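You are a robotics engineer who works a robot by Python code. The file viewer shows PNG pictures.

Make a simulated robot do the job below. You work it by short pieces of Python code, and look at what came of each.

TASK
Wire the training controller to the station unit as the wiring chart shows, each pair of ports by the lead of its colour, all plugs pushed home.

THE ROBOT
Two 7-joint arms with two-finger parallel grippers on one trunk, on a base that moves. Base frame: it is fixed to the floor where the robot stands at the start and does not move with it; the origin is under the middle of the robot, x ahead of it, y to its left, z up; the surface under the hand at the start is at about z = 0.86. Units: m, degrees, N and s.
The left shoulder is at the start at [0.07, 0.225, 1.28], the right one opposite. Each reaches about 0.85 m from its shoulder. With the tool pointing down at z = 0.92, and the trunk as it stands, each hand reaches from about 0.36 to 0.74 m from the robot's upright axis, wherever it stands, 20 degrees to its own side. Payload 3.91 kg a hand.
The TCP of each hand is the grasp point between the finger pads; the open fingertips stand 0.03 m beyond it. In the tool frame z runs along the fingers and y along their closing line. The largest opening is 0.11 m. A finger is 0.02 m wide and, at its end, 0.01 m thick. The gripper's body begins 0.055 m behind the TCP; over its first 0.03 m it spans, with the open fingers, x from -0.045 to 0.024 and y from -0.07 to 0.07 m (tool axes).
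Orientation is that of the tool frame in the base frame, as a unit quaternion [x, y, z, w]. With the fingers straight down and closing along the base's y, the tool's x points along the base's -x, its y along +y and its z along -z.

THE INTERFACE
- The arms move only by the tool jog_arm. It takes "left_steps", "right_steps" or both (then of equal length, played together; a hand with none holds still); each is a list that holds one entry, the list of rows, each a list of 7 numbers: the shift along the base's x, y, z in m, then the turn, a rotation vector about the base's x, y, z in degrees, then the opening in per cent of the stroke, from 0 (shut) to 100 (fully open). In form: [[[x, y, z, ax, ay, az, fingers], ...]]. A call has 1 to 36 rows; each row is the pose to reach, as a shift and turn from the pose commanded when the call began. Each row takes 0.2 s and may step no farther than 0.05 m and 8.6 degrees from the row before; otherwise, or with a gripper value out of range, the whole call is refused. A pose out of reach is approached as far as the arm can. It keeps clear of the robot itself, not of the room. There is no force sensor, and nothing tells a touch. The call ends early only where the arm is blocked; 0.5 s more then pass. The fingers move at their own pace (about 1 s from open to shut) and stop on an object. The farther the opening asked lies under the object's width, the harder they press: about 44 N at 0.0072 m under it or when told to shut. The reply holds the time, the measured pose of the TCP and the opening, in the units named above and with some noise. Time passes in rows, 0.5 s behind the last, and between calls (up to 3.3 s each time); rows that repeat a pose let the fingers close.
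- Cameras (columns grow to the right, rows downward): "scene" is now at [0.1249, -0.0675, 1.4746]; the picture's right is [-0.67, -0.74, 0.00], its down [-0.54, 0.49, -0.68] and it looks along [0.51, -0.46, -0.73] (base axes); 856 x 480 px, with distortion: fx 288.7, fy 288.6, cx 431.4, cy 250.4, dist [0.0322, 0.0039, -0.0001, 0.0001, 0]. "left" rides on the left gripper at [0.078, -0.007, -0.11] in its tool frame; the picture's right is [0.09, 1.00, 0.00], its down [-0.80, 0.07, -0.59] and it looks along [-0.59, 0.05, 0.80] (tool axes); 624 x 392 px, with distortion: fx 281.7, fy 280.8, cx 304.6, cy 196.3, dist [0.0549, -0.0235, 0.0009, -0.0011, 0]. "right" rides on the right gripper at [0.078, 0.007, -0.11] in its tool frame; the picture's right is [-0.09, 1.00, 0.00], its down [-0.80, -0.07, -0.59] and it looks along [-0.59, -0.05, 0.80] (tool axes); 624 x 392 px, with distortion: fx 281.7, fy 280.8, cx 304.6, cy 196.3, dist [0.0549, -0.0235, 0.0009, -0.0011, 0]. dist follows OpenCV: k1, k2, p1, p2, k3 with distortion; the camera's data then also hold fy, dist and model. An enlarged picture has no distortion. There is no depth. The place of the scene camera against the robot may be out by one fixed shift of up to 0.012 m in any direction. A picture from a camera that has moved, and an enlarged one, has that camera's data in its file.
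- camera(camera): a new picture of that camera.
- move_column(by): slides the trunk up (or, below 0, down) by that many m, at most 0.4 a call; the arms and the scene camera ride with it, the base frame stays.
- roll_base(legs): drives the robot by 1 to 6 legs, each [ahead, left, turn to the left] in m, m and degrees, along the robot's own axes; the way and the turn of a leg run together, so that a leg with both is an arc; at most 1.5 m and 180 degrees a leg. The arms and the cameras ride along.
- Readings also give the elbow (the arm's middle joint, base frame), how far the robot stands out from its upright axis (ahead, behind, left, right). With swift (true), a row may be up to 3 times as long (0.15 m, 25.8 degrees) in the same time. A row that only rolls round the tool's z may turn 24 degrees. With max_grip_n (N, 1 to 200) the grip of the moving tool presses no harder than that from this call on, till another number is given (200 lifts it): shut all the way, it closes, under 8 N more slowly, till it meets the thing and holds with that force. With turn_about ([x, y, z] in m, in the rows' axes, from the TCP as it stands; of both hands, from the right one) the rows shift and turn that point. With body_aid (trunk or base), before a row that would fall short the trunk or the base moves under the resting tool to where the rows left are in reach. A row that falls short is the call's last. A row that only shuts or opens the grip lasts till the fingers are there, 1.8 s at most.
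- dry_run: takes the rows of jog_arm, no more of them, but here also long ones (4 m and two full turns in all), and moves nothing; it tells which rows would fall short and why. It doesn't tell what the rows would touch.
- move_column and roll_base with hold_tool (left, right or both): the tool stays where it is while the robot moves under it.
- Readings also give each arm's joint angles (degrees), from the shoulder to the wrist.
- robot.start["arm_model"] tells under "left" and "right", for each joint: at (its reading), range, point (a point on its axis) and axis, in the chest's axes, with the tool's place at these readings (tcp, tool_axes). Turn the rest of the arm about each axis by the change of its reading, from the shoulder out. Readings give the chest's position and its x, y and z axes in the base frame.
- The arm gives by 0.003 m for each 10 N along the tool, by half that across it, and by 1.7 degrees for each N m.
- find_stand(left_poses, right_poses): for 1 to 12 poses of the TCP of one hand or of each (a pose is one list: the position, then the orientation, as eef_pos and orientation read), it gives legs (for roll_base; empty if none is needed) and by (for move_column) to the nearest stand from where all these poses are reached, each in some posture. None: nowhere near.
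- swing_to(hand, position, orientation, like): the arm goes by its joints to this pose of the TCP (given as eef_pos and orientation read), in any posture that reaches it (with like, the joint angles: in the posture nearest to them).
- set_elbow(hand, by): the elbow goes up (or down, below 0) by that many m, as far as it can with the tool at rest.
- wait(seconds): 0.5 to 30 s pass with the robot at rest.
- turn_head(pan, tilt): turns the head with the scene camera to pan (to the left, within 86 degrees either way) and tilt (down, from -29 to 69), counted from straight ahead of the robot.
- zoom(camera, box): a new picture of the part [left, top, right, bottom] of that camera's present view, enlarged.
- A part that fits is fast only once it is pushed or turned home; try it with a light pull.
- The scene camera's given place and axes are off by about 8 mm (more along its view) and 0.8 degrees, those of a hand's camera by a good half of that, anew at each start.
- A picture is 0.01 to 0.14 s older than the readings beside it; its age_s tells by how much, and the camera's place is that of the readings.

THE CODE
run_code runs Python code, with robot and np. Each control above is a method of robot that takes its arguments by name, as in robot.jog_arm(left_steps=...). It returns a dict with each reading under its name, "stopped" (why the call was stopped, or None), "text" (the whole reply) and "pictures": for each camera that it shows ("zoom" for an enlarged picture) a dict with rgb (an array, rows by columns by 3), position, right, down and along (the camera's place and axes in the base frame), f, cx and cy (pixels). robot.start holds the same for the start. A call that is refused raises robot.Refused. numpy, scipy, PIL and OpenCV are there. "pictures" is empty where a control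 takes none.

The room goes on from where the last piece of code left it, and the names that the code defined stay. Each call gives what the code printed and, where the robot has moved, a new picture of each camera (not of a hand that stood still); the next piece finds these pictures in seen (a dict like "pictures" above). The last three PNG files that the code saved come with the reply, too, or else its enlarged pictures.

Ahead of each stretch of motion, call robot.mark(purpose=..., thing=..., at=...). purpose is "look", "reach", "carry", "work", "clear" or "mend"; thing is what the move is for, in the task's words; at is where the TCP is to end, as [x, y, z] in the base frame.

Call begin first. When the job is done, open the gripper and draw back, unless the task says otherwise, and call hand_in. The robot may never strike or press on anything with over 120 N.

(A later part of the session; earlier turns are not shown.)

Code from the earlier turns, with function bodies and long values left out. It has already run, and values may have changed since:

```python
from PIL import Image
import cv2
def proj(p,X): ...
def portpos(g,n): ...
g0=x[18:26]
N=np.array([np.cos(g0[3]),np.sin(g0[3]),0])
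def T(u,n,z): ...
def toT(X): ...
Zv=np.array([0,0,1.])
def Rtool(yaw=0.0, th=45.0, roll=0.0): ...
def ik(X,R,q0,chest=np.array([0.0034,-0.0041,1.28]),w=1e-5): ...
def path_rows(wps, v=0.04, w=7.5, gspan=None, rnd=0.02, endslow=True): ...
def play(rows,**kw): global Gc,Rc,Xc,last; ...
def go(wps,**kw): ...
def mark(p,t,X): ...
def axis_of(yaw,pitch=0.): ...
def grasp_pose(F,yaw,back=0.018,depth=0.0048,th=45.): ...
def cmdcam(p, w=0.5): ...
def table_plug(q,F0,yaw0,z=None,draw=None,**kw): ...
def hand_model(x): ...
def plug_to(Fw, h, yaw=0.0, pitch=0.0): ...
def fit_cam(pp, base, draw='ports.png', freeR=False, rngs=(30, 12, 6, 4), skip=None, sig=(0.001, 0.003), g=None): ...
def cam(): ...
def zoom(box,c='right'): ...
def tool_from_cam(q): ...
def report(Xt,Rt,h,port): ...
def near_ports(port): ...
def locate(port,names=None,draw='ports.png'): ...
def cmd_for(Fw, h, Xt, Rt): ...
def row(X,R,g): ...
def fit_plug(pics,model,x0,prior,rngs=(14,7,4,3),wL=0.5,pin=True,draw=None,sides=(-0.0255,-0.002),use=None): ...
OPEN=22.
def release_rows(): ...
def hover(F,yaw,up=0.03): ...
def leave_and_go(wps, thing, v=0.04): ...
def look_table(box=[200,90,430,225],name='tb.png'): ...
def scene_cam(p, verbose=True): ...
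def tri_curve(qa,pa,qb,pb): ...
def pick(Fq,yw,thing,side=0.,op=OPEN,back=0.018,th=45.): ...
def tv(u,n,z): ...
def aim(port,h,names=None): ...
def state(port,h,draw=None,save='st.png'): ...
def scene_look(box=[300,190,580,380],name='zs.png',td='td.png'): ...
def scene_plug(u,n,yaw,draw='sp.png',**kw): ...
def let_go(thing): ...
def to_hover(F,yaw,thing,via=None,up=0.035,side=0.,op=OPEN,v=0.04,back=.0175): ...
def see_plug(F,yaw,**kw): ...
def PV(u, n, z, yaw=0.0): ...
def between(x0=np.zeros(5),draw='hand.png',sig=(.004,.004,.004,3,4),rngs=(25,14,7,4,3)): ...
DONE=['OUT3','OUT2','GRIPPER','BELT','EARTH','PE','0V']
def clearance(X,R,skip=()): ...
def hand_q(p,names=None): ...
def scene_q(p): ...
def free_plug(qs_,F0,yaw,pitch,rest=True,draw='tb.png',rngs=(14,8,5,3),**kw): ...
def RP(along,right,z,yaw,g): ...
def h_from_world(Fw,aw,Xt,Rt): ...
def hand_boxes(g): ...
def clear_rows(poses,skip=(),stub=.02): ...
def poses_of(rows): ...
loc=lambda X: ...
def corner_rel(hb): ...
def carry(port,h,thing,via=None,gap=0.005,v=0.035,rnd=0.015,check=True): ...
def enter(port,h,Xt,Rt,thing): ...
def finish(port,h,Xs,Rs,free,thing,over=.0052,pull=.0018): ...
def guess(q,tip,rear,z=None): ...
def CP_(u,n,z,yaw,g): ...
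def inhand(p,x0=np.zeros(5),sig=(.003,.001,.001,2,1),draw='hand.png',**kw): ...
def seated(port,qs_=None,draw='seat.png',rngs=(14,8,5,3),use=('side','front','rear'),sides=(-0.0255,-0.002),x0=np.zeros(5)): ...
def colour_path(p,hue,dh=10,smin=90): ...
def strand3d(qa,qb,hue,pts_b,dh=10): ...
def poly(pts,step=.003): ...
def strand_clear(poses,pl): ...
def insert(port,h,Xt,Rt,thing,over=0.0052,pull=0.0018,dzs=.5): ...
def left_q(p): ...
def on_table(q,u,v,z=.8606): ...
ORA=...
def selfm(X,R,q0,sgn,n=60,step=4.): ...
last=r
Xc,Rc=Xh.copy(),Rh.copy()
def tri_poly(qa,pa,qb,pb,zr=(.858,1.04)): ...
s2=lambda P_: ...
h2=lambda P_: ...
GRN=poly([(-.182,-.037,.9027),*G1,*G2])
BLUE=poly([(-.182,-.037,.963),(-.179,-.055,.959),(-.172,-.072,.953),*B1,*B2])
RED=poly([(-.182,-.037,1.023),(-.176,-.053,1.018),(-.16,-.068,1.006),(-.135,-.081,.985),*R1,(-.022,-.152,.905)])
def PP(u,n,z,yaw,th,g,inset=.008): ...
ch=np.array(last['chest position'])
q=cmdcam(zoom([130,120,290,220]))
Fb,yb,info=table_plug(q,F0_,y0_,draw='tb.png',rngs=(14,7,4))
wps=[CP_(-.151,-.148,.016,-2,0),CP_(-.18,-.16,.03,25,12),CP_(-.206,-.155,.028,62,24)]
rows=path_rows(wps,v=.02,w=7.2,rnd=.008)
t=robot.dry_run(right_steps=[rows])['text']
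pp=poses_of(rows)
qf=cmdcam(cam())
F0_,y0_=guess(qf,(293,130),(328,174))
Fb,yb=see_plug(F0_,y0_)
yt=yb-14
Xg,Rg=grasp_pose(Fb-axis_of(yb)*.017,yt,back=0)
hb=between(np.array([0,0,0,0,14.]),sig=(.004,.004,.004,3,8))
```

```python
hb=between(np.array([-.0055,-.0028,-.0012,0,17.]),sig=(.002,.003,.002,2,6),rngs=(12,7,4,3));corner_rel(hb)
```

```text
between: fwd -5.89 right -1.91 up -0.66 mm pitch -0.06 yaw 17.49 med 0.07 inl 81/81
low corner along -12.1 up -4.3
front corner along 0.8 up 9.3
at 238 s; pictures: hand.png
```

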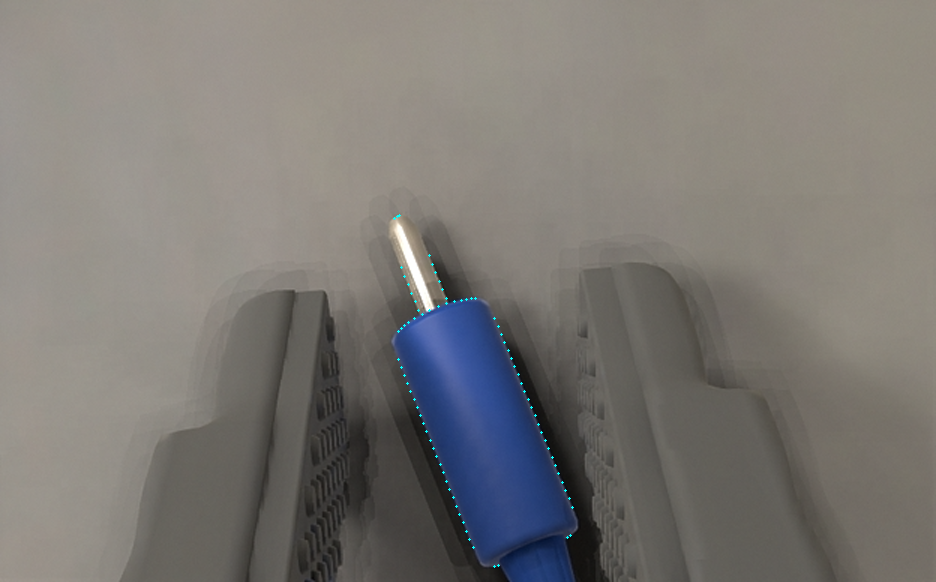

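```python
a_=axis_of(yt);rt_=np.cross(a_,Zv)
X1=Xc-a_*.0058+rt_*.0030-Zv*.0005
play([row(X1,Rc,23),row(X1,Rc,23),row(X1,Rc,0)])
h=inhand(zoom([230,80,400,196]),sig=(.003,.001,.0006,1.5,1.5),rngs=(25,14,7,4,3));corner_rel(h)
qs=scene_look([335,195,535,365],td=None)
```

```text
t 239.8 rows 3 TCP(u,n,z) [-0.1899 -0.1503  0.8882] off mm [-0.6 -0.4  0.1] deg 0.32 w 0.0101 q [84.6, 62.8, -123.5, 93.7, -12.4, 17.8, -116.2]  
in hand: fwd 2.00 right 0.43 up 0.17 mm pitch 2.22 yaw -2.07 med 0.17 inl 81/81 sd [0.1137 0.0169 0.2706 0.4532 0.2826]
low corner along -20.2 up -4.3
front corner along -6.1 up 8.7
scene ports 2 rms 0.015601697960328433
at 240 s; pictures: scene, right, hand.png, zs.png
```

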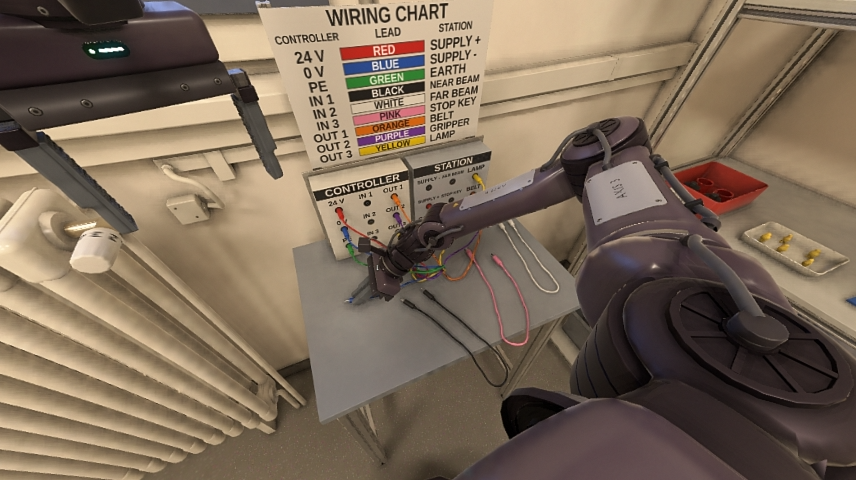

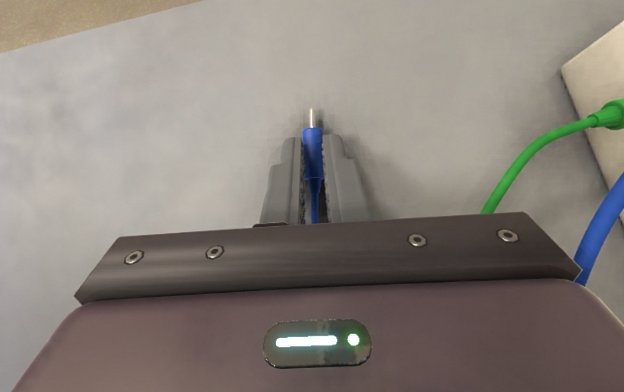

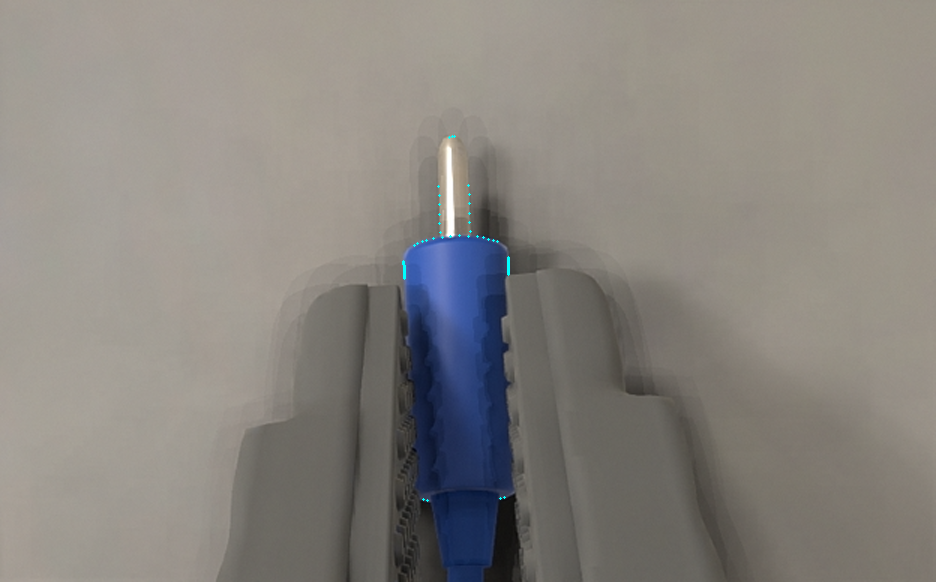

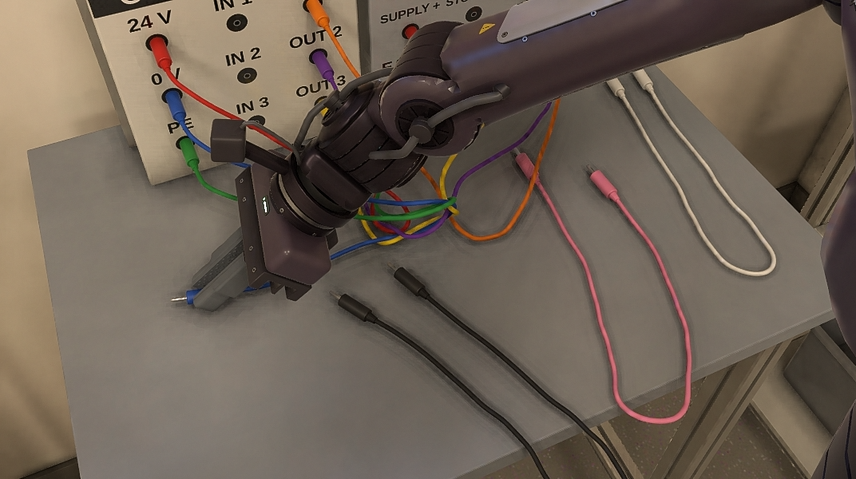

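```python
wps=[(*PV(-.218,-.155,.885,75),0),(*PV(-.18,-.17,.935,54),0),(*PV(-.11,-.172,.975,32),0),(*PV(-.03,-.155,1.0,13),0),(*PV(.03,-.115,1.013,2),0)]
rows=path_rows(wps,v=.03,w=7.,rnd=.015);pp=poses_of(rows);print(len(rows),strand_clear(pp[3:],BLUE),strand_clear(pp,RED),strand_clear(pp,ORA));b=clear_rows(pp)
t=robot.dry_run(right_steps=[rows])['text'];print(t[:300])
if 'every row' in t:
    mark('carry','blue lead to SUPPLY -',plug_to(portpos(g0,'SUP-'),h)[0])
    play(rows);h=inhand(zoom([230,80,400,196]),h,sig=(.003,.001,.0006,1.5,1.5),rngs=(20,12,7,4,3));qs=scene_look([335,195,535,365],td=None)
```

```text
17 8.1 mm (body row 0 at 162 mm) 1.6 mm (body row 0 at 159 mm) 40.4 mm (body row 1 at 84 mm)
clear: 0V-stub 44 (body,row 0), OUT2-stub 51 (body,row 0), 0V 60 (body,row 0), OUT3-stub 62 (body,row 0), 24V-stub 63 (cam,row 0)
every row is in reach
t 243.6 rows 17 TCP(u,n,z) [ 0.0332 -0.1486  1.0381] off mm [1.2 0.3 0.4] deg 0.26 w 0.0101 q [102.5, 104.9, -110.3, 126.5, -46.4, -30.4, -66.4]  
in hand: fwd 2.19 right 0.24 up -0.36 mm pitch 2.92 yaw -1.44 med 0.25 inl 81/81 sd [0.1233 0.0189 0.2915 0.4309 0.2576]
scene ports 2 rms 0.026217753413770296
at 244 s; pictures: scene, right, hand.png, zs.png
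```

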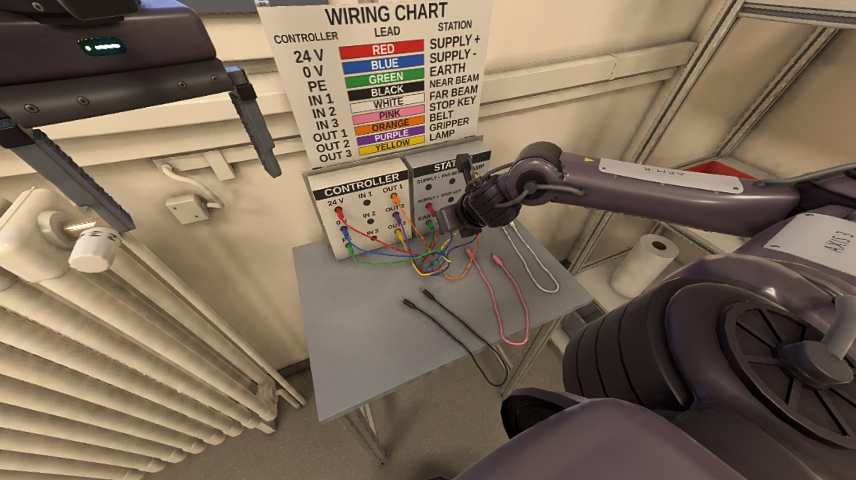

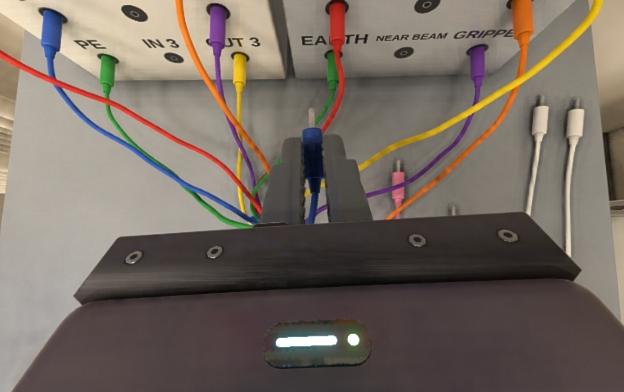

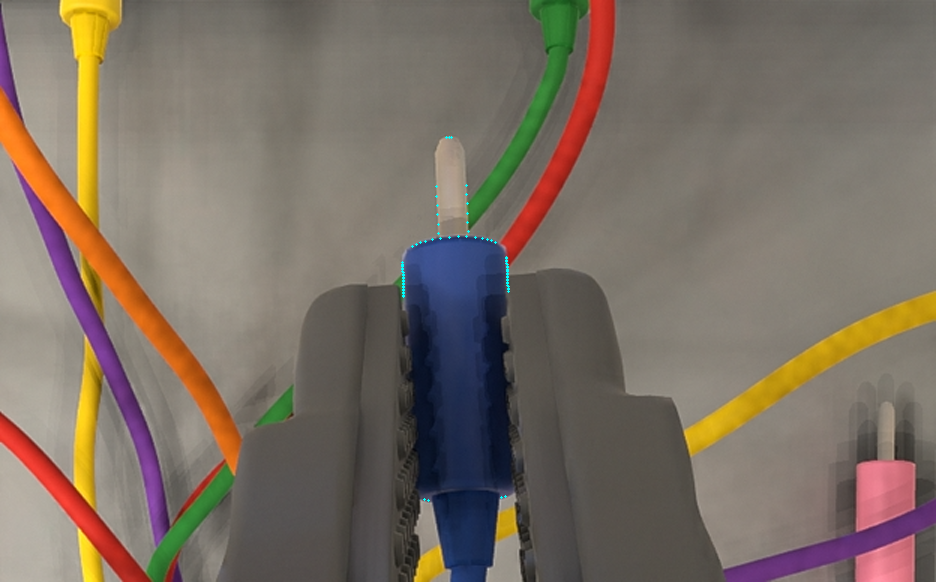

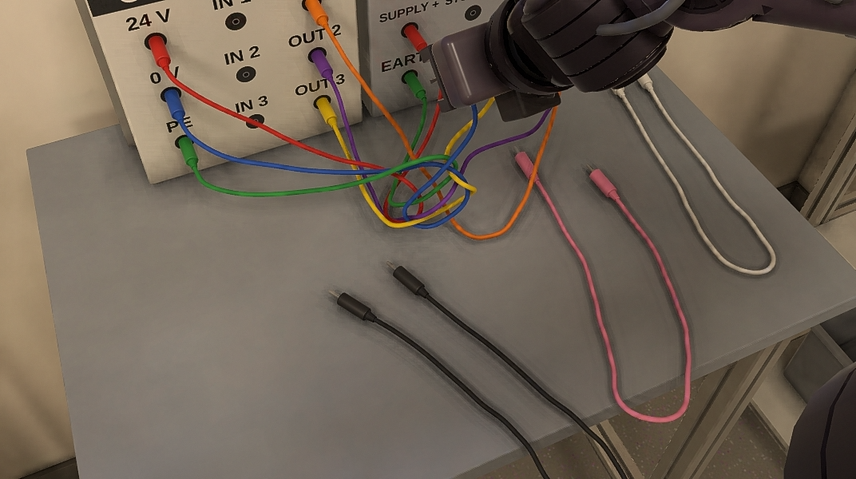

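```python
Xp,Rp=plug_to(portpos(g0,'SUP-')+N*.005,h);print(robot.dry_run(right_steps=[path_rows([(Xp,Rp,0)],v=.02)])['text'][:300])
Xt,Rt,h=carry('SUP-',h,'blue lead to SUPPLY -',v=.02)
qs=scene_look([335,195,515,330],td=None)
```

```text
every row is in reach
clear: panel 24 (R0,row 7), SUP+ 52 (R0,row 7), SUP+-stub 54 (R0,row 3), OUT1-stub 70 (L1,row 7), OUT1 71 (L1,row 7)
t 246.1 rows 9 TCP(u,n,z) [ 0.0457 -0.052   1.0481] off mm [-0.9  0.7 -0.6] deg 0.19 w 0.0101 q [101.6, 89.4, -107.6, 106.4, -47.0, -23.9, -63.8]  
ports: OUT1 36 0.05; SUP- 48 0.10; FAR 48 0.07; OUT2 37 0.11; SUP+ 12 0.29; STOP 48 0.06; dx [ 0.4544 -0.1817 -0.8437] [-0.0441 -0.0582  0.0034] R 9.073077506039278
in hand: fwd 2.21 right 0.25 up -0.42 mm pitch 2.93 yaw -1.35 med 0.42 inl 79/81 sd [0.0575 0.024  0.1131 0.4003 0.342 ]
tip-port (u,n,z) [-0.4  -5.18  0.38] face-port [ -0.36 -19.03   0.39] yaw 0.14 pitch -0.02
true-cmd [ 0.7013 -0.1808  0.4594] [0.0927 0.0011 0.0459]
scene ports 2 rms 0.015305241097828996
at 246 s; pictures: scene, right, ports.png, hand.png, zs.png
```

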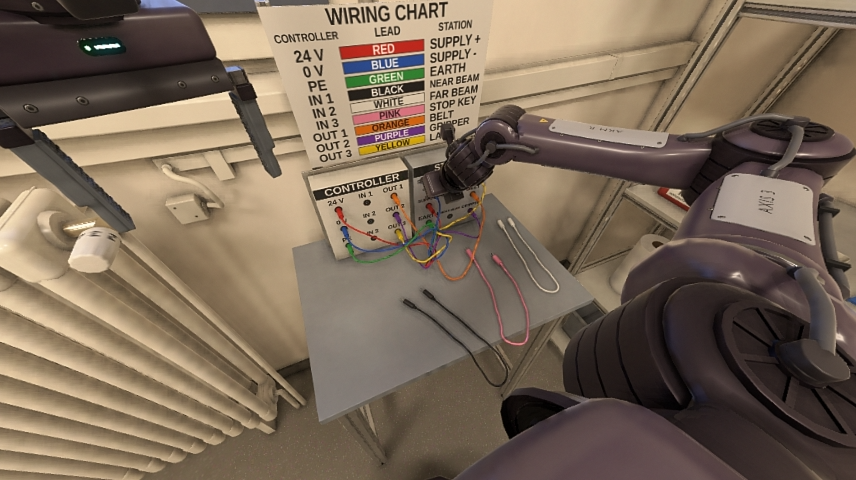

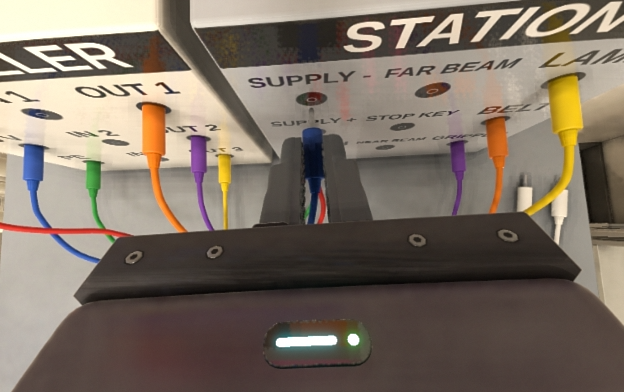

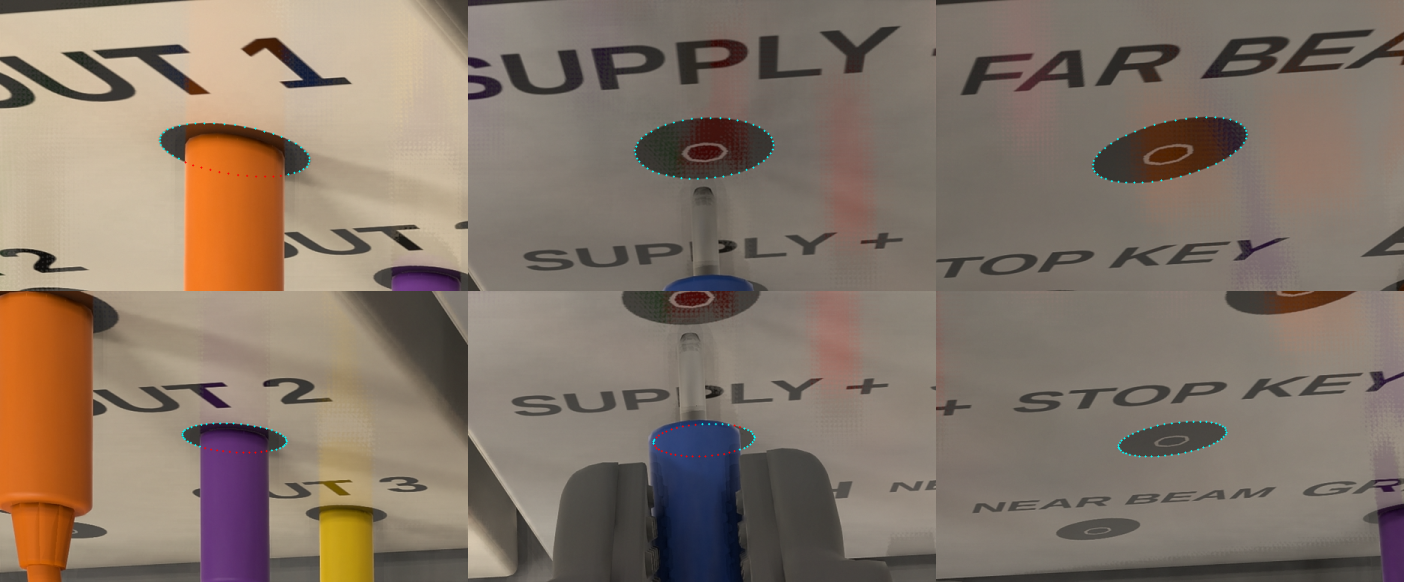

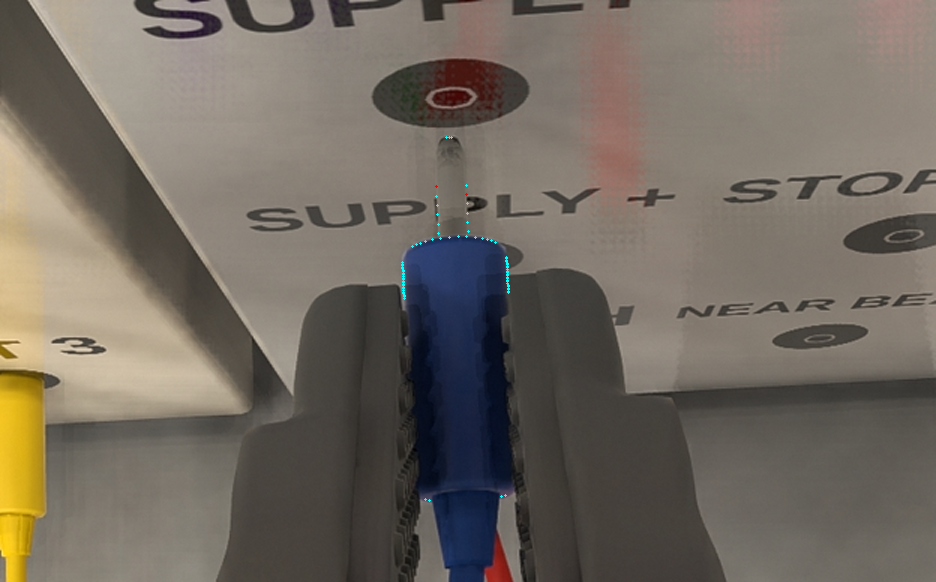

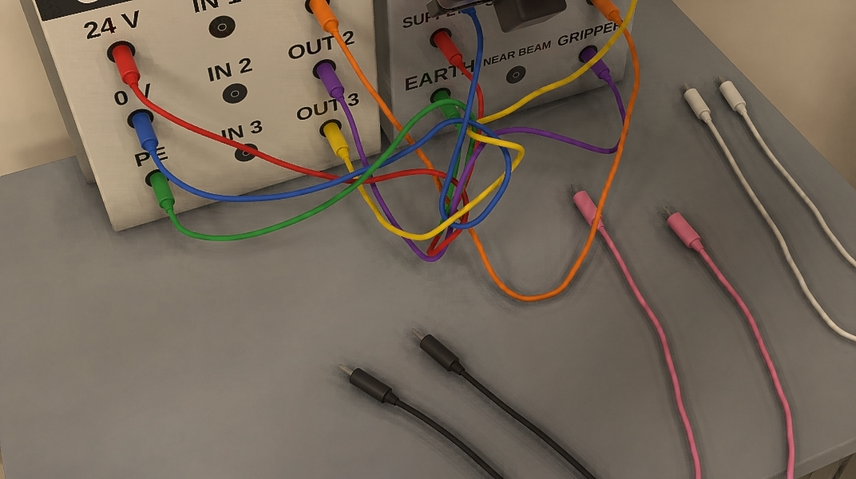

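```python
ok=insert('SUP-',h,Xt,Rt,'blue lead');print(ok,DONE)
qs=scene_look([335,195,515,330])
```

```text
t 248.0 rows 8 TCP(u,n,z) [ 0.0473 -0.0348  1.0479] off mm [ 0.5 -6.3  0.2] deg 0.25 w 0.0101 q [100.6, 85.6, -107.4, 101.3, -46.1, -22.1, -64.3]  
ports: OUT1 36 0.06; SUP- 27 0.17; FAR 48 0.06; OUT2 37 0.05; SUP+ 0 -1.00; STOP 0 -1.00; dx [ 0.8823  2.4415 -0.9721] [-0.0936 -0.0439 -0.0406] R 9.068839471641395
in hand: fwd 2.01 right 0.19 up -0.48 mm pitch 2.95 yaw -1.26 med 0.32 inl 66/81 sd [0.05   0.0321 0.0957 0.2877 0.48  ]
tip-port (u,n,z) [-0.03 13.87 -0.46] face-port [ 0.02  0.02 -0.42] yaw 0.23 pitch -0.14
true-cmd [ 0.8753 -5.0882  0.7804]
PUSH gap -0.02 mm, deflection 4.91 mm
t 248.6 rows 2 TCP(u,n,z) [ 0.0472 -0.0349  1.0476] off mm [ 0.4  0.6 -1. ] deg 0.32 w 0.0101 q [100.6, 86.7, -107.1, 102.5, -45.7, -22.7, -64.4]  
ports: OUT1 36 0.06; SUP- 30 0.19; FAR 48 0.08; OUT2 37 0.09; SUP+ 0 -1.00; STOP 48 0.07; dx [ 0.8    -0.8379  0.3169] [ 0.0789 -0.1451 -0.0616] R 9.070922614767955
in hand: fwd 2.04 right 0.19 up -0.47 mm pitch 2.92 yaw -1.23 med 0.29 inl 66/81 sd [0.0496 0.0317 0.0956 0.2875 0.4758]
tip-port (u,n,z) [-0.03 13.92 -0.43] face-port [ 0.02  0.07 -0.5 ] yaw 0.21 pitch 0.26
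true-cmd [ 0.9085  1.7447 -0.4572]
PULL gap -0.07 mm, deflection 1.93 mm
True ['OUT3', 'OUT2', 'GRIPPER', 'BELT', 'EARTH', 'PE', '0V', '24V', 'SUP+', 'OUT1', 'LAMP', 'SUP-']
scene ports 3 rms 0.02770159533576382
at 249 s; pictures: scene, right, st1.png, zs.png, td.png
```

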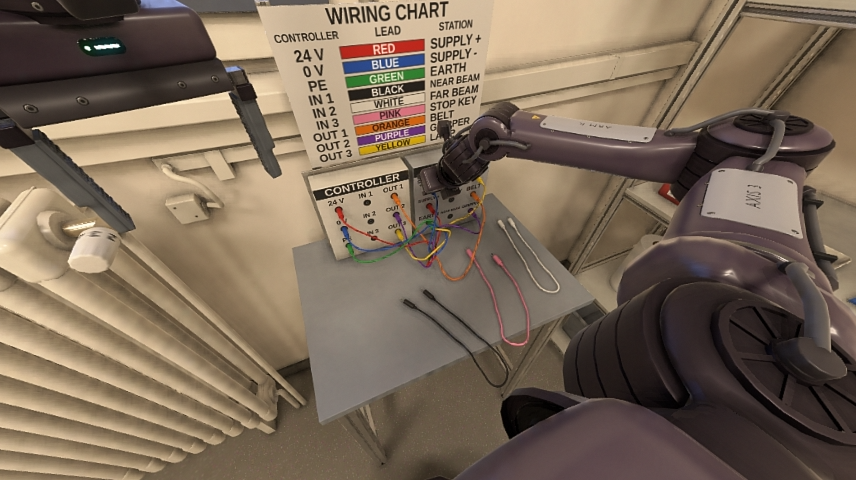

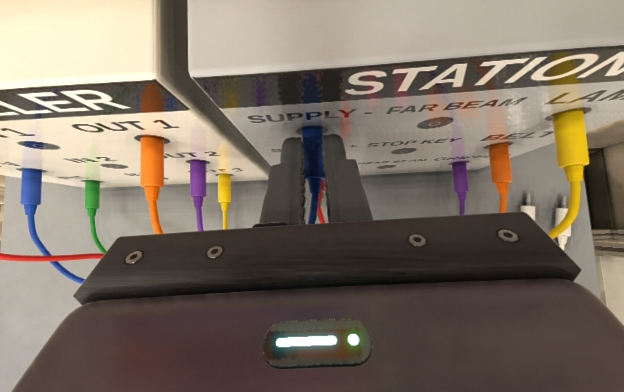

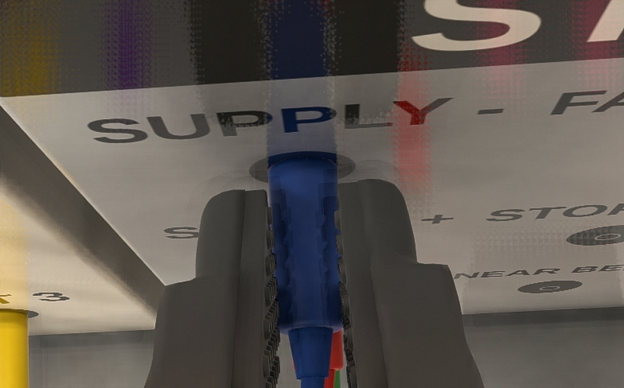

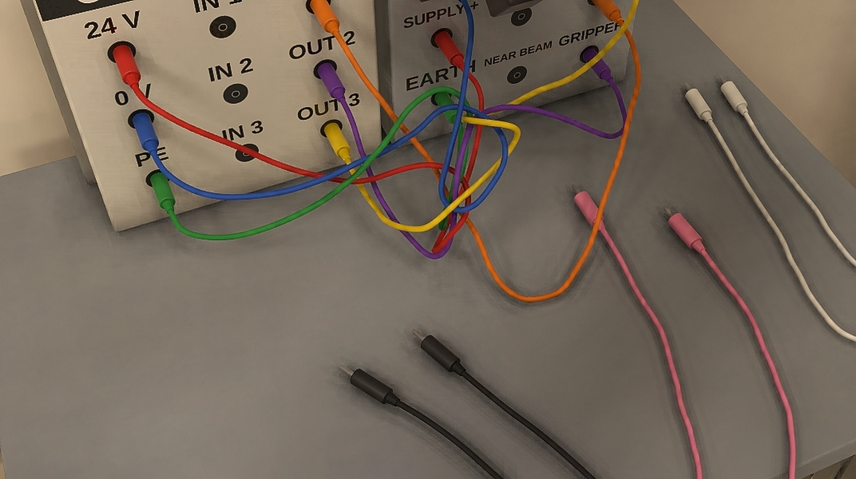

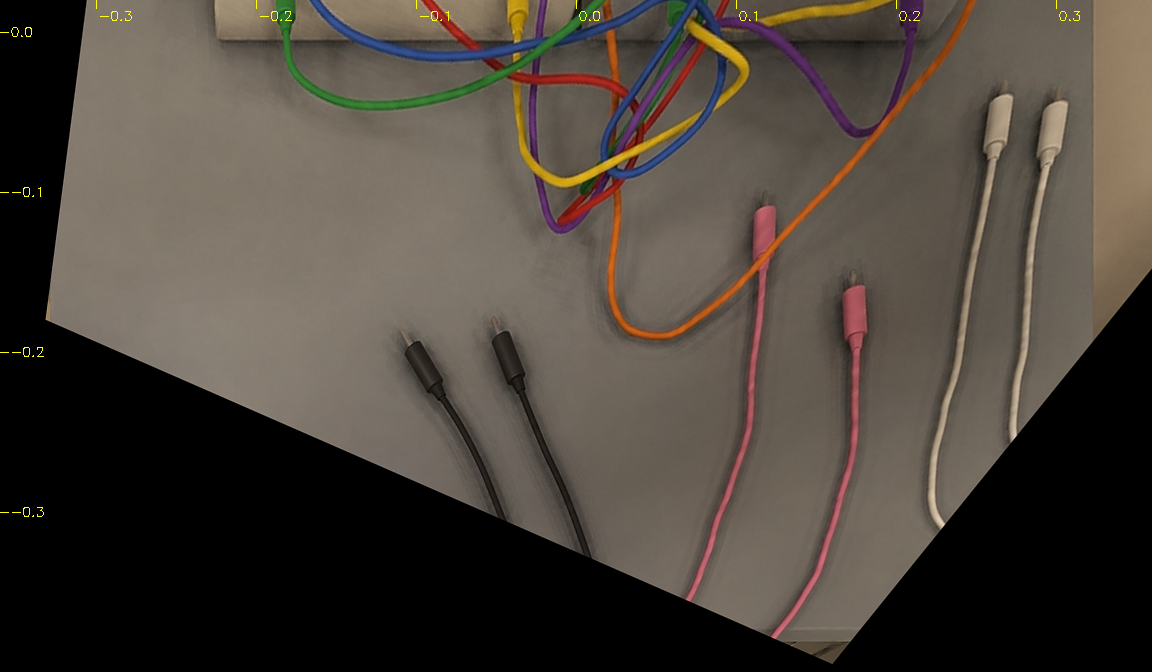

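```python
let_go('blue lead')
wps=[(Xc-N*.028+Zv*.026,Rc,OPEN),(T(.06,-.11,1.085),Rtool(0),OPEN),(T(.095,-.175,1.045),Rtool(-1),20)]
rows=path_rows(wps,v=.03,rnd=.012);t=robot.dry_run(right_steps=[rows])['text'];print(t[:300])
if 'every row' in t:
    mark('reach','pink lead, left plug',grasp_pose(T(.118,-.108,.8646),-2)[0])
    play(rows)
    SA=scene_cam(zoom([335,170,520,300],'scene'));Image.fromarray(cv2.resize(SA['rgb'],None,fx=1.6,fy=1.6,interpolation=cv2.INTER_CUBIC)).save('sa.png')
    HA=cmdcam(cam());Image.fromarray(cv2.resize(HA['rgb'],None,fx=2,fy=2,interpolation=cv2.INTER_CUBIC)).save('r.png')
```

```text
t 250.0 rows 1 TCP(u,n,z) [ 0.0483 -0.0347  1.0467] off mm [ 1.4 -0.3 -1.9] deg 0.2 w 0.0241 q [100.6, 86.5, -107.0, 102.4, -46.4, -22.5, -64.1]  
every row is in reach
t 252.4 rows 9 TCP(u,n,z) [ 0.0952 -0.177   1.044 ] off mm [ 0.2 -2.  -1. ] deg 0.14 w 0.0221 q [104.1, 119.8, -110.2, 128.7, -44.1, -28.6, -75.3]  
scene ports 3 rms 0.029767630739035107
at 252 s; pictures: scene, right, sa.png, r.png
```

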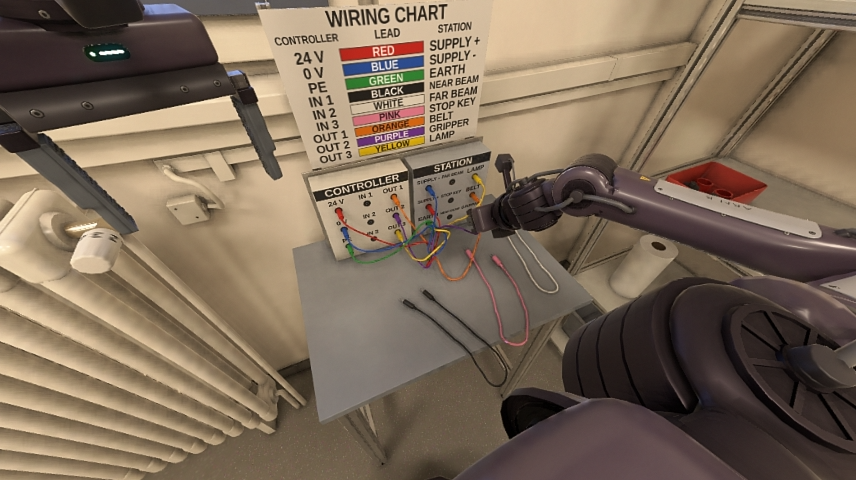

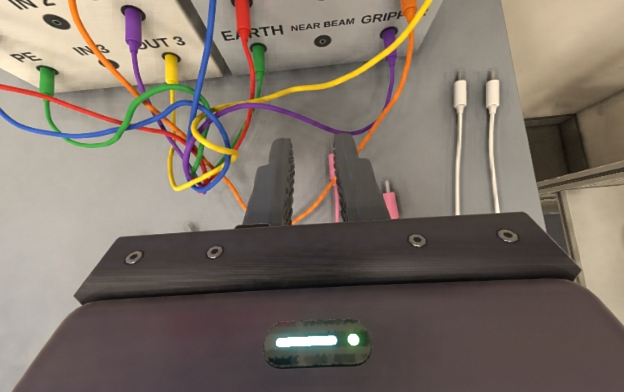

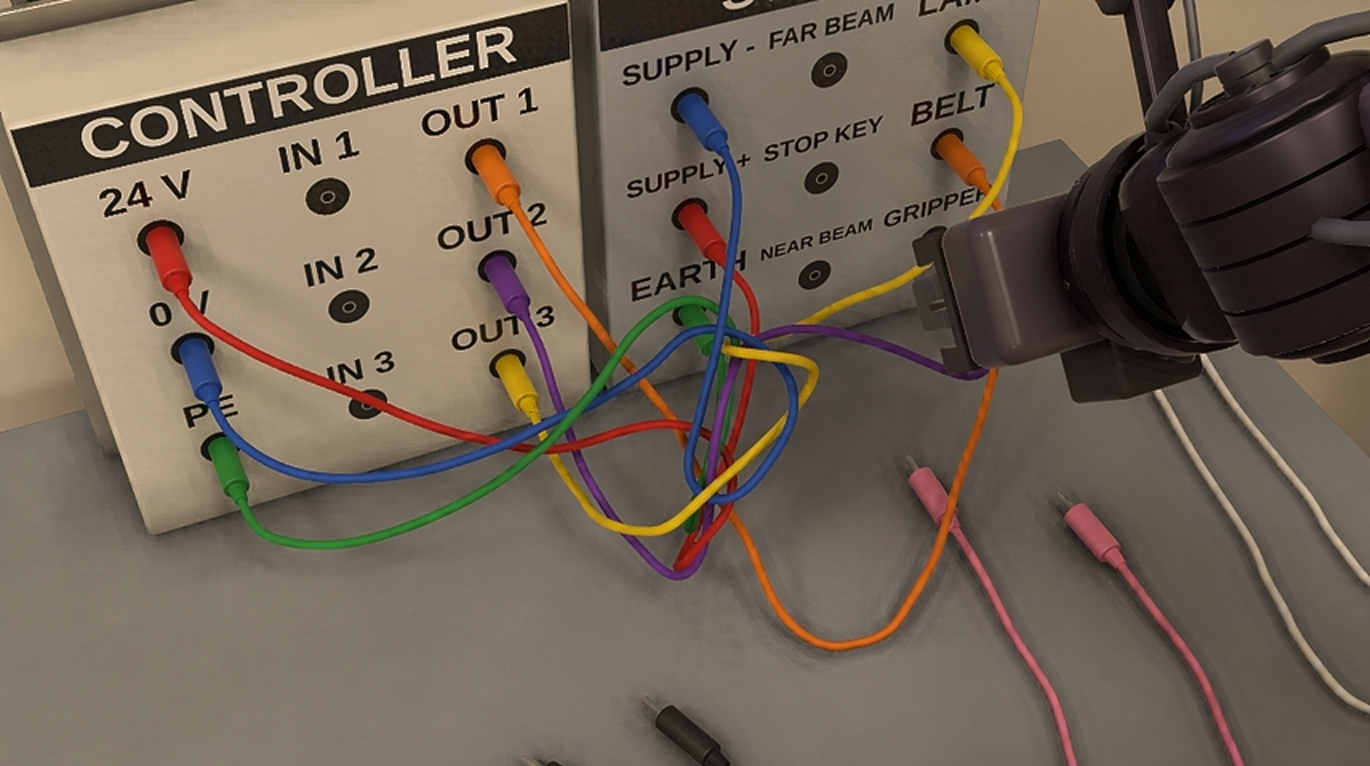

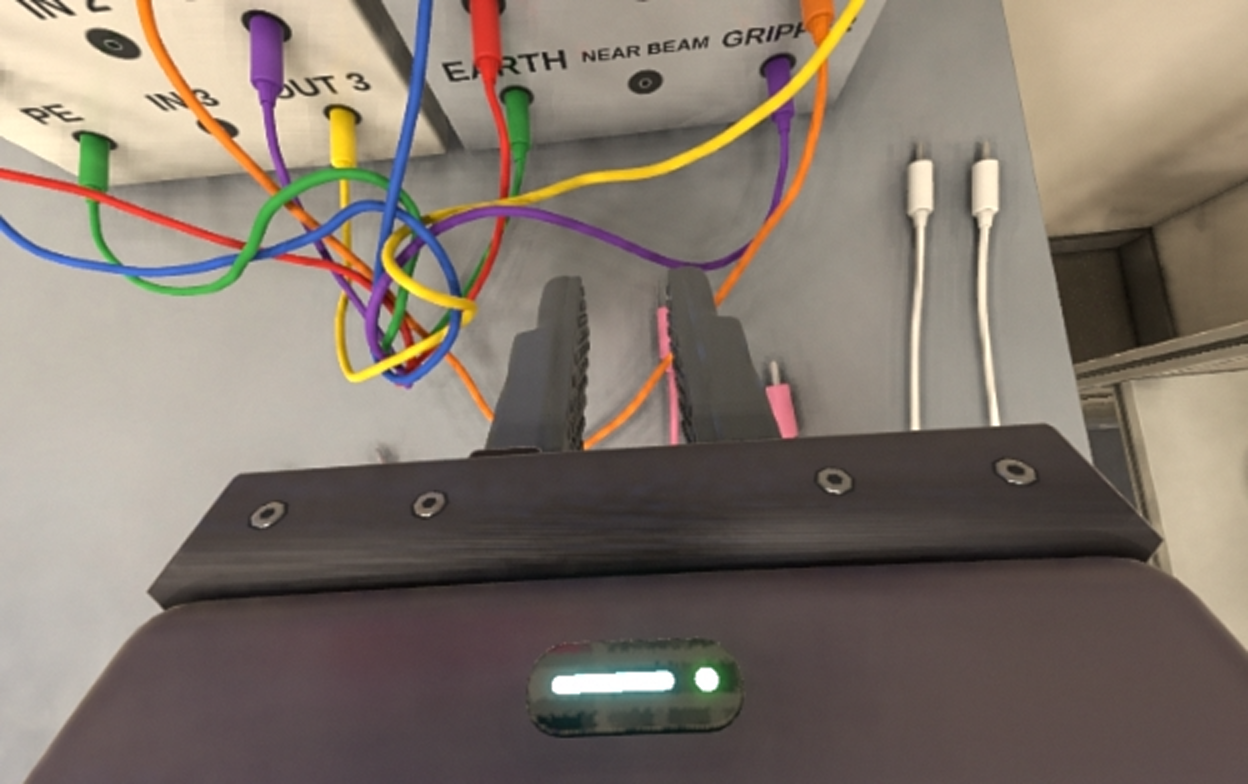

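```python
s16=lambda P_:[((x+.5)/1.6-.5,(y+.5)/1.6-.5) for x,y in P_]
gS=s16([(243,505),(262,532),(300,545),(350,541),(420,521),(490,487),(545,445),(590,395),(630,340),(670,305),(700,301),(730,322)])
print('green');G1=tri_poly(SA,gS,HA,h2([(95,225),(110,262),(150,287),(200,290),(235,272),(255,235),(275,200),(320,176),(365,175),(400,198)]))
bS=s16([(215,405),(240,442),(285,470),(340,479),(410,472),(480,452),(550,423),(610,393),(660,362),(690,335),(720,331),(760,345),(790,380),(790,430),(765,475),(730,500)])
print('blue');B1=tri_poly(SA,bS,HA,h2([(5,228),(50,258),(120,270),(190,267),(260,254),(315,235),(350,210),(385,206),(425,232),(450,280),(450,330),(425,368)]))
rS=s16([(185,297),(215,330),(270,362),(340,392),(410,420),(480,440),(540,450),(600,439),(660,425),(710,432)])
print('red');R1=tri_poly(SA,rS,HA,h2([(5,176),(70,190),(150,216),(220,239),(300,260),(350,273)]))
yS=s16([(1003,80),(1016,110),(1012,155),(995,195),(970,220),(920,270),(870,292),(815,318),(770,335)])
print('yellow');Y1=tri_poly(SA,yS,HA,h2([(845,15),(810,65),(760,115),(700,152),(650,172),(590,178),(530,198),(470,207)]))
pS=s16([(985,374),(950,372),(900,350),(850,332),(800,328),(760,337),(735,365),(720,420),(712,480)])
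print('purple');P1=tri_poly(SA,pS,HA,h2([(735,258),(700,267),(650,255),(600,233),(550,215),(500,210),(450,220),(410,250),(380,290)]))
oS=s16([(985,185),(1000,230),(998,320),(990,385),(970,450),(950,515),(925,580),(895,628),(850,645),(810,635),(775,600),(750,545),(730,510)])
print('orange');O1=tri_poly(SA,oS,HA,h2([(822,90),(808,160),(775,220),(740,270),(665,365),(630,408),(590,443),(490,412),(462,370)]))
y2=s16([(730,350),(780,357),(812,370),(800,405),(760,445),(710,492),(665,528),(620,525),(580,492),(555,455),(535,415)])
print('yellow2');Y2=tri_poly(SA,y2,HA,h2([(395,270),(430,295),(468,308),(430,345),(385,368),(352,375),(341,330),(345,240)]))
```

```text
green
   [-0.182 -0.046  0.902] err 0.1 px  z range 0.901-0.902
   [-0.171 -0.069  0.904] err 0.0 px  z range 0.903-0.905
   [-0.139 -0.089  0.915] err 0.1 px  z range 0.913-1.025
   [-0.054 -0.124  0.989] err 0.1 px  z range 0.924-0.991
   [-0.099 -0.084  0.911] err 0.0 px  z range 0.908-1.039
   [-0.005 -0.126  1.03 ] err 0.1 px  z range 0.991-1.031
   [-0.013 -0.105  1.01 ] err 1.3 px  z range 1.004-1.016
   [-0.006 -0.089  0.996] err 1.9 px  z range 0.988-1.002
   [-0.013 -0.062  0.949] err 0.0 px  z range 0.947-0.997
   [ 0.02  -0.098  0.991] err 0.0 px  z range 0.991-0.992
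blue
   [-0.168 -0.074  0.956] err 0.2 px  z range 0.955-0.956
   [-0.148 -0.089  0.954] err 0.1 px  z range 0.953-0.955
   [-0.117 -0.097  0.954] err 0.1 px  z range 0.952-0.955
   [-0.084 -0.1    0.957] err 0.1 px  z range 0.955-0.959
   [-0.051 -0.1    0.963] err 0.1 px  z range 0.959-0.966
   [-0.03  -0.093  0.96 ] err 0.1 px  z range 0.956-0.964
   [-0.03  -0.067  0.931] err 0.0 px  z range 0.927-0.935
   [ 0.01  -0.095  0.982] err 0.1 px  z range 0.944-0.984
   [ 0.025 -0.108  0.984] err 0.1 px  z range 0.983-0.985
   [ 0.033 -0.126  0.982] err 0.1 px  z range 0.981-0.983
   [ 0.031 -0.143  0.977] err 0.0 px  z range 0.976-0.978
   [ 0.022 -0.158  0.981] err 0.1 px  z range 0.934-0.983
red
   [-0.138 -0.067  0.982] err 0.2 px  z range 0.981-0.982
   [-0.125 -0.068  0.969] err 0.0 px  z range 0.968-0.969
   [-0.105 -0.074  0.954] err 0.1 px  z range 0.953-0.955
   [-0.083 -0.082  0.942] err 0.1 px  z range 0.942-0.943
   [-0.052 -0.091  0.934] err 0.1 px  z range 0.933-0.936
   [-0.022 -0.105  0.947] err 0.0 px  z range 0.946-0.949
yellow
   [ 0.163 -0.081  1.031] err 0.0 px  z range 1.027-1.035
   [ 0.195 -0.008  0.914] err 0.0 px  z range 0.900-1.040
   [ 0.151 -0.073  0.979] err 0.0 px  z range 0.970-0.986
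   [ 0.131 -0.074  0.96 ] err 0.0 px  z range 0.955-0.966
   [ 0.11  -0.082  0.964] err 0.1 px  z range 0.961-0.967
   [ 0.085 -0.075  0.952] err 0.1 px  z range 0.949-0.956
   [ 0.06  -0.084  0.957] err 0.0 px  z range 0.955-0.960
   [ 0.039 -0.094  0.974] err 7.6 px  z range 0.970-0.978
purple
   [ 0.15  -0.1    0.908] err 0.1 px  z range 0.906-0.910
   [ 0.131 -0.109  0.925] err 0.1 px  z range 0.923-0.926
   [ 0.108 -0.108  0.943] err 0.1 px  z range 0.942-0.944
   [ 0.088 -0.102  0.957] err 0.1 px  z range 0.955-0.958
   [ 0.069 -0.095  0.963] err 0.1 px  z range 0.962-0.965
   [ 0.037 -0.066  0.915] err 0.1 px  z range 0.912-0.969
   [ 0.031 -0.098  0.972] err 3.4 px  z range 0.963-0.980
   [ 0.022 -0.117  0.99 ] err 2.0 px  z range 0.983-0.997
   [ 0.023 -0.14   1.016] err 0.1 px  z range 0.983-1.017
orange
   [ 0.184 -0.049  0.954] err 0.0 px  z range 0.951-0.958
   [ 0.192 -0.051  0.904] err 0.0 px  z range 0.894-0.912
   [ 0.174 -0.08   0.901] err 0.0 px  z range 0.891-0.910
   [ 0.148 -0.115  0.931] err 0.0 px  z range 0.920-0.939
   [ 0.107 -0.167  0.996] err 0.0 px  z range 0.990-1.001
   [ 0.095 -0.183  1.017] err 0.0 px  z range 1.012-1.021
   [ 0.085 -0.193  1.04 ] err 1.5 px  z range 0.858-1.040
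   [ 0.017 -0.162  0.878] err 0.1 px  z range 0.877-0.879
   [ 0.011 -0.143  0.904] err 0.1 px  z range 0.903-0.905
yellow2
   [ 0.017 -0.124  0.992] err 0.1 px  z range 0.873-0.993
   [-0.019 -0.088  0.863] err 0.1 px  z range 0.862-0.996
   [ 0.041 -0.139  0.987] err 0.0 px  z range 0.910-0.987
   [ 0.015 -0.143  0.956] err 0.0 px  z range 0.951-1.002
   [-0.012 -0.146  0.938] err 0.1 px  z range 0.931-1.018
   [-0.031 -0.146  0.93 ] err 0.1 px  z range 0.929-1.026
   [-0.043 -0.12   0.916] err 0.1 px  z range 0.915-1.018
   [-0.047 -0.069  0.903] err 0.1 px  z range 0.903-0.904
at 252 s; pictures: none, as the robot has not moved
```

```python
GRN=poly([(-.182,-.037,.9027),(-.181,-.05,.902),(-.171,-.069,.904),(-.139,-.089,.915),(-.108,-.095,.924),(-.08,-.1,.94),(-.05,-.102,.968),(-.03,-.097,.985),(-.005,-.09,.996),(.02,-.098,.991)])
BLUE=poly([(-.182,-.037,.963),(-.179,-.056,.96),(-.168,-.074,.956),(-.148,-.089,.954),(-.117,-.097,.954),(-.084,-.1,.957),(-.051,-.1,.963),(-.02,-.098,.972),(.01,-.095,.982),(.025,-.108,.984),(.033,-.126,.982),(.031,-.143,.977),(.005,-.15,.945)])
RED=poly([(-.182,-.037,1.023),(-.177,-.052,1.017),(-.16,-.063,1.002),(-.138,-.067,.982),(-.125,-.068,.969),(-.105,-.074,.954),(-.083,-.082,.942),(-.052,-.091,.934),(-.022,-.105,.947)])
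YEL=poly([(.182,-.037,1.023),(.175,-.06,1.01),(.151,-.073,.979),(.131,-.078,.965),(.11,-.08,.96),(.085,-.08,.957),(.06,-.084,.96),(.025,-.105,.98),(.017,-.124,.992),(.041,-.139,.987),(.015,-.143,.956),(-.012,-.146,.938),(-.031,-.146,.93),(-.043,-.12,.916),(-.047,-.069,.903)])
PUR=poly([(.182,-.037,.903),(.175,-.07,.9),(.15,-.1,.908),(.131,-.109,.925),(.108,-.108,.943),(.088,-.102,.957),(.069,-.095,.963),(.04,-.098,.972)])
wps=[CP_(.108,-.205,.09,-2,20),CP_(.113,-.212,.04,-2,21),CP_(.114,-.197,.010,-2,22)]
rows=path_rows(wps,v=.03,rnd=.01);pp=poses_of(rows);print(strand_clear(pp,ORA),strand_clear(pp,YEL),strand_clear(pp,PUR));t=robot.dry_run(right_steps=[rows])['text'];print(t[:300])
if 'every row' in t:
    play(rows);Fq,yw=see_plug(T(.118,-.108,.8646),-2)
```

```text
10.8 mm (L0 row 7 at 300 mm) 45.8 mm (L0 row 0 at 264 mm) 75.4 mm (L0 row 1 at 156 mm)
every row is in reach
t 254.6 rows 8 TCP(u,n,z) [ 0.1158 -0.2118  0.8977] off mm [ 2.3  0.2 -0.5] deg 0.14 w 0.0243 q [94.7, 114.0, -139.2, 118.8, -0.1, -28.5, -93.1]  
Traceback (most recent call last):
  File "code150", line 9, in <module>
    play(rows);Fq,yw=see_plug(T(.118,-.108,.8646),-2)
                     ~~~~~~~~^^^^^^^^^^^^^^^^^^^^^^^^
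  File "code34", line 18, in see_plug
    q=cmdcam(zoom([int(c[0]-80),int(c[1]-50),int(c[0]+80),int(c[1]+50)]))
             ~~~~^^^^^^^^^^^^^^^^^^^^^^^^^^^^^^^^^^^^^^^^^^^^^^^^^^^^^^^
  File "code24", line 2, in zoom
    def zoom(box,c='right'): return robot.zoom(camera=c,box=box)['pictures']['zoom']
                                    ~~~~~~~~~~^^^^^^^^^^^^^^^^^^
Refused: -5 is not a number from 0 to 392
at 255 s; pictures: scene, right
```

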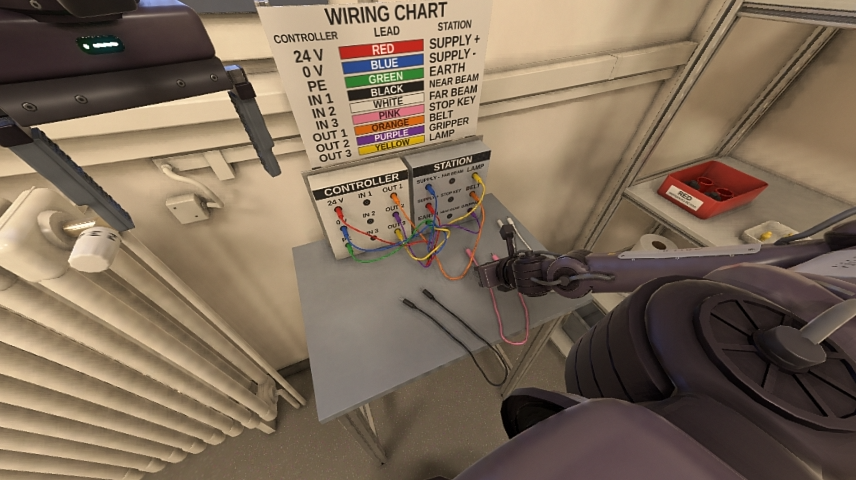

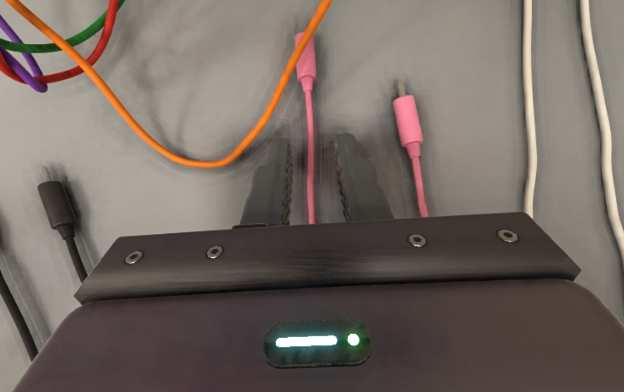

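```python
def see_plug(F,yaw,**kw):
    qf=cmdcam(cam());c=proj(qf,F-axis_of(yaw)*.008)[0];b=[int(np.clip(c[0]-80,0,464)),int(np.clip(c[1]-50,0,292))]
    q=cmdcam(zoom(b+[b[0]+160,b[1]+100]))
    Fq,yw,info=table_plug(q,F,yaw,draw='tb.png',**{**dict(rngs=(22,14,7,4)),**kw});print('plug',toT(Fq),round(yw,2),'med %.2f inl %d/%d'%(info['med'],info['inl'],info['n']))
    return Fq,yw
Fq,yw=see_plug(T(.118,-.108,.8646),-2);print(last['right_elbow'],last['stands out'])
```

```text
plug [ 0.117  -0.1118  0.8649] -1.85 med 0.13 inl 62/81
[0.0352, -0.5785, 1.2583] [0.487, 0.265, 0.287, 0.576]
at 255 s; pictures: tb.png
```

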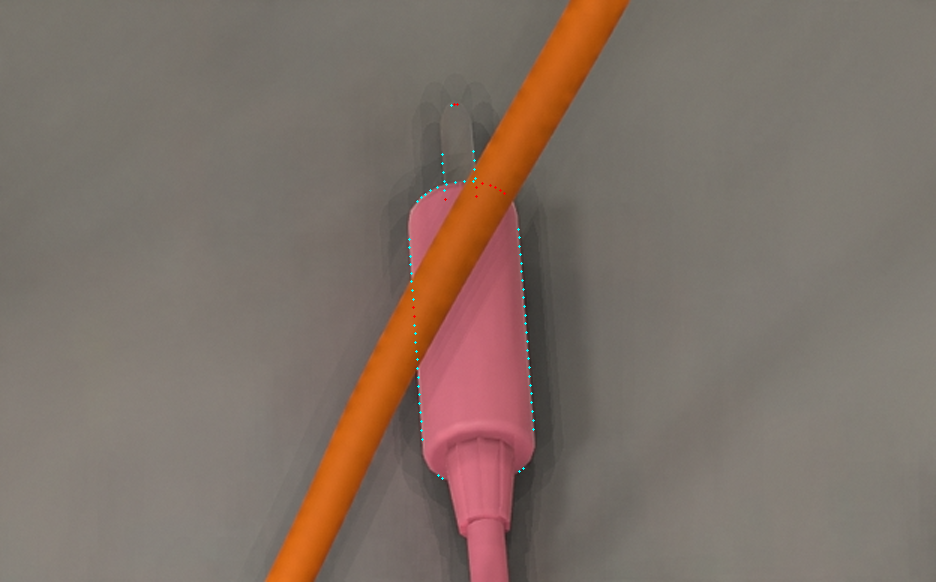

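```python
Xg,Rg=grasp_pose(Fq,yw,back=.018);a_=axis_of(yw)
go([(Xg-a_*.055+Zv*.003,Rg,22),(Xg-a_*.01+Zv*.002,Rg,22),(Xg,Rg,22)],v=.016,rnd=.003)
hb=between();corner_rel(hb)
```

```text
t 256.4 rows 7 TCP(u,n,z) [ 0.1163 -0.1453  0.8885] off mm [ 0.3 -0.6  0.1] deg 0.25 w 0.0243 q [89.4, 98.4, -133.5, 107.8, -1.7, -27.0, -80.2]  
between: fwd 1.35 right 0.45 up 0.55 mm pitch 0.00 yaw 0.17 med 0.10 inl 81/81
low corner along -19.3 up -5.5
front corner along -5.8 up 8.1
at 256 s; pictures: scene, right, hand.png
```

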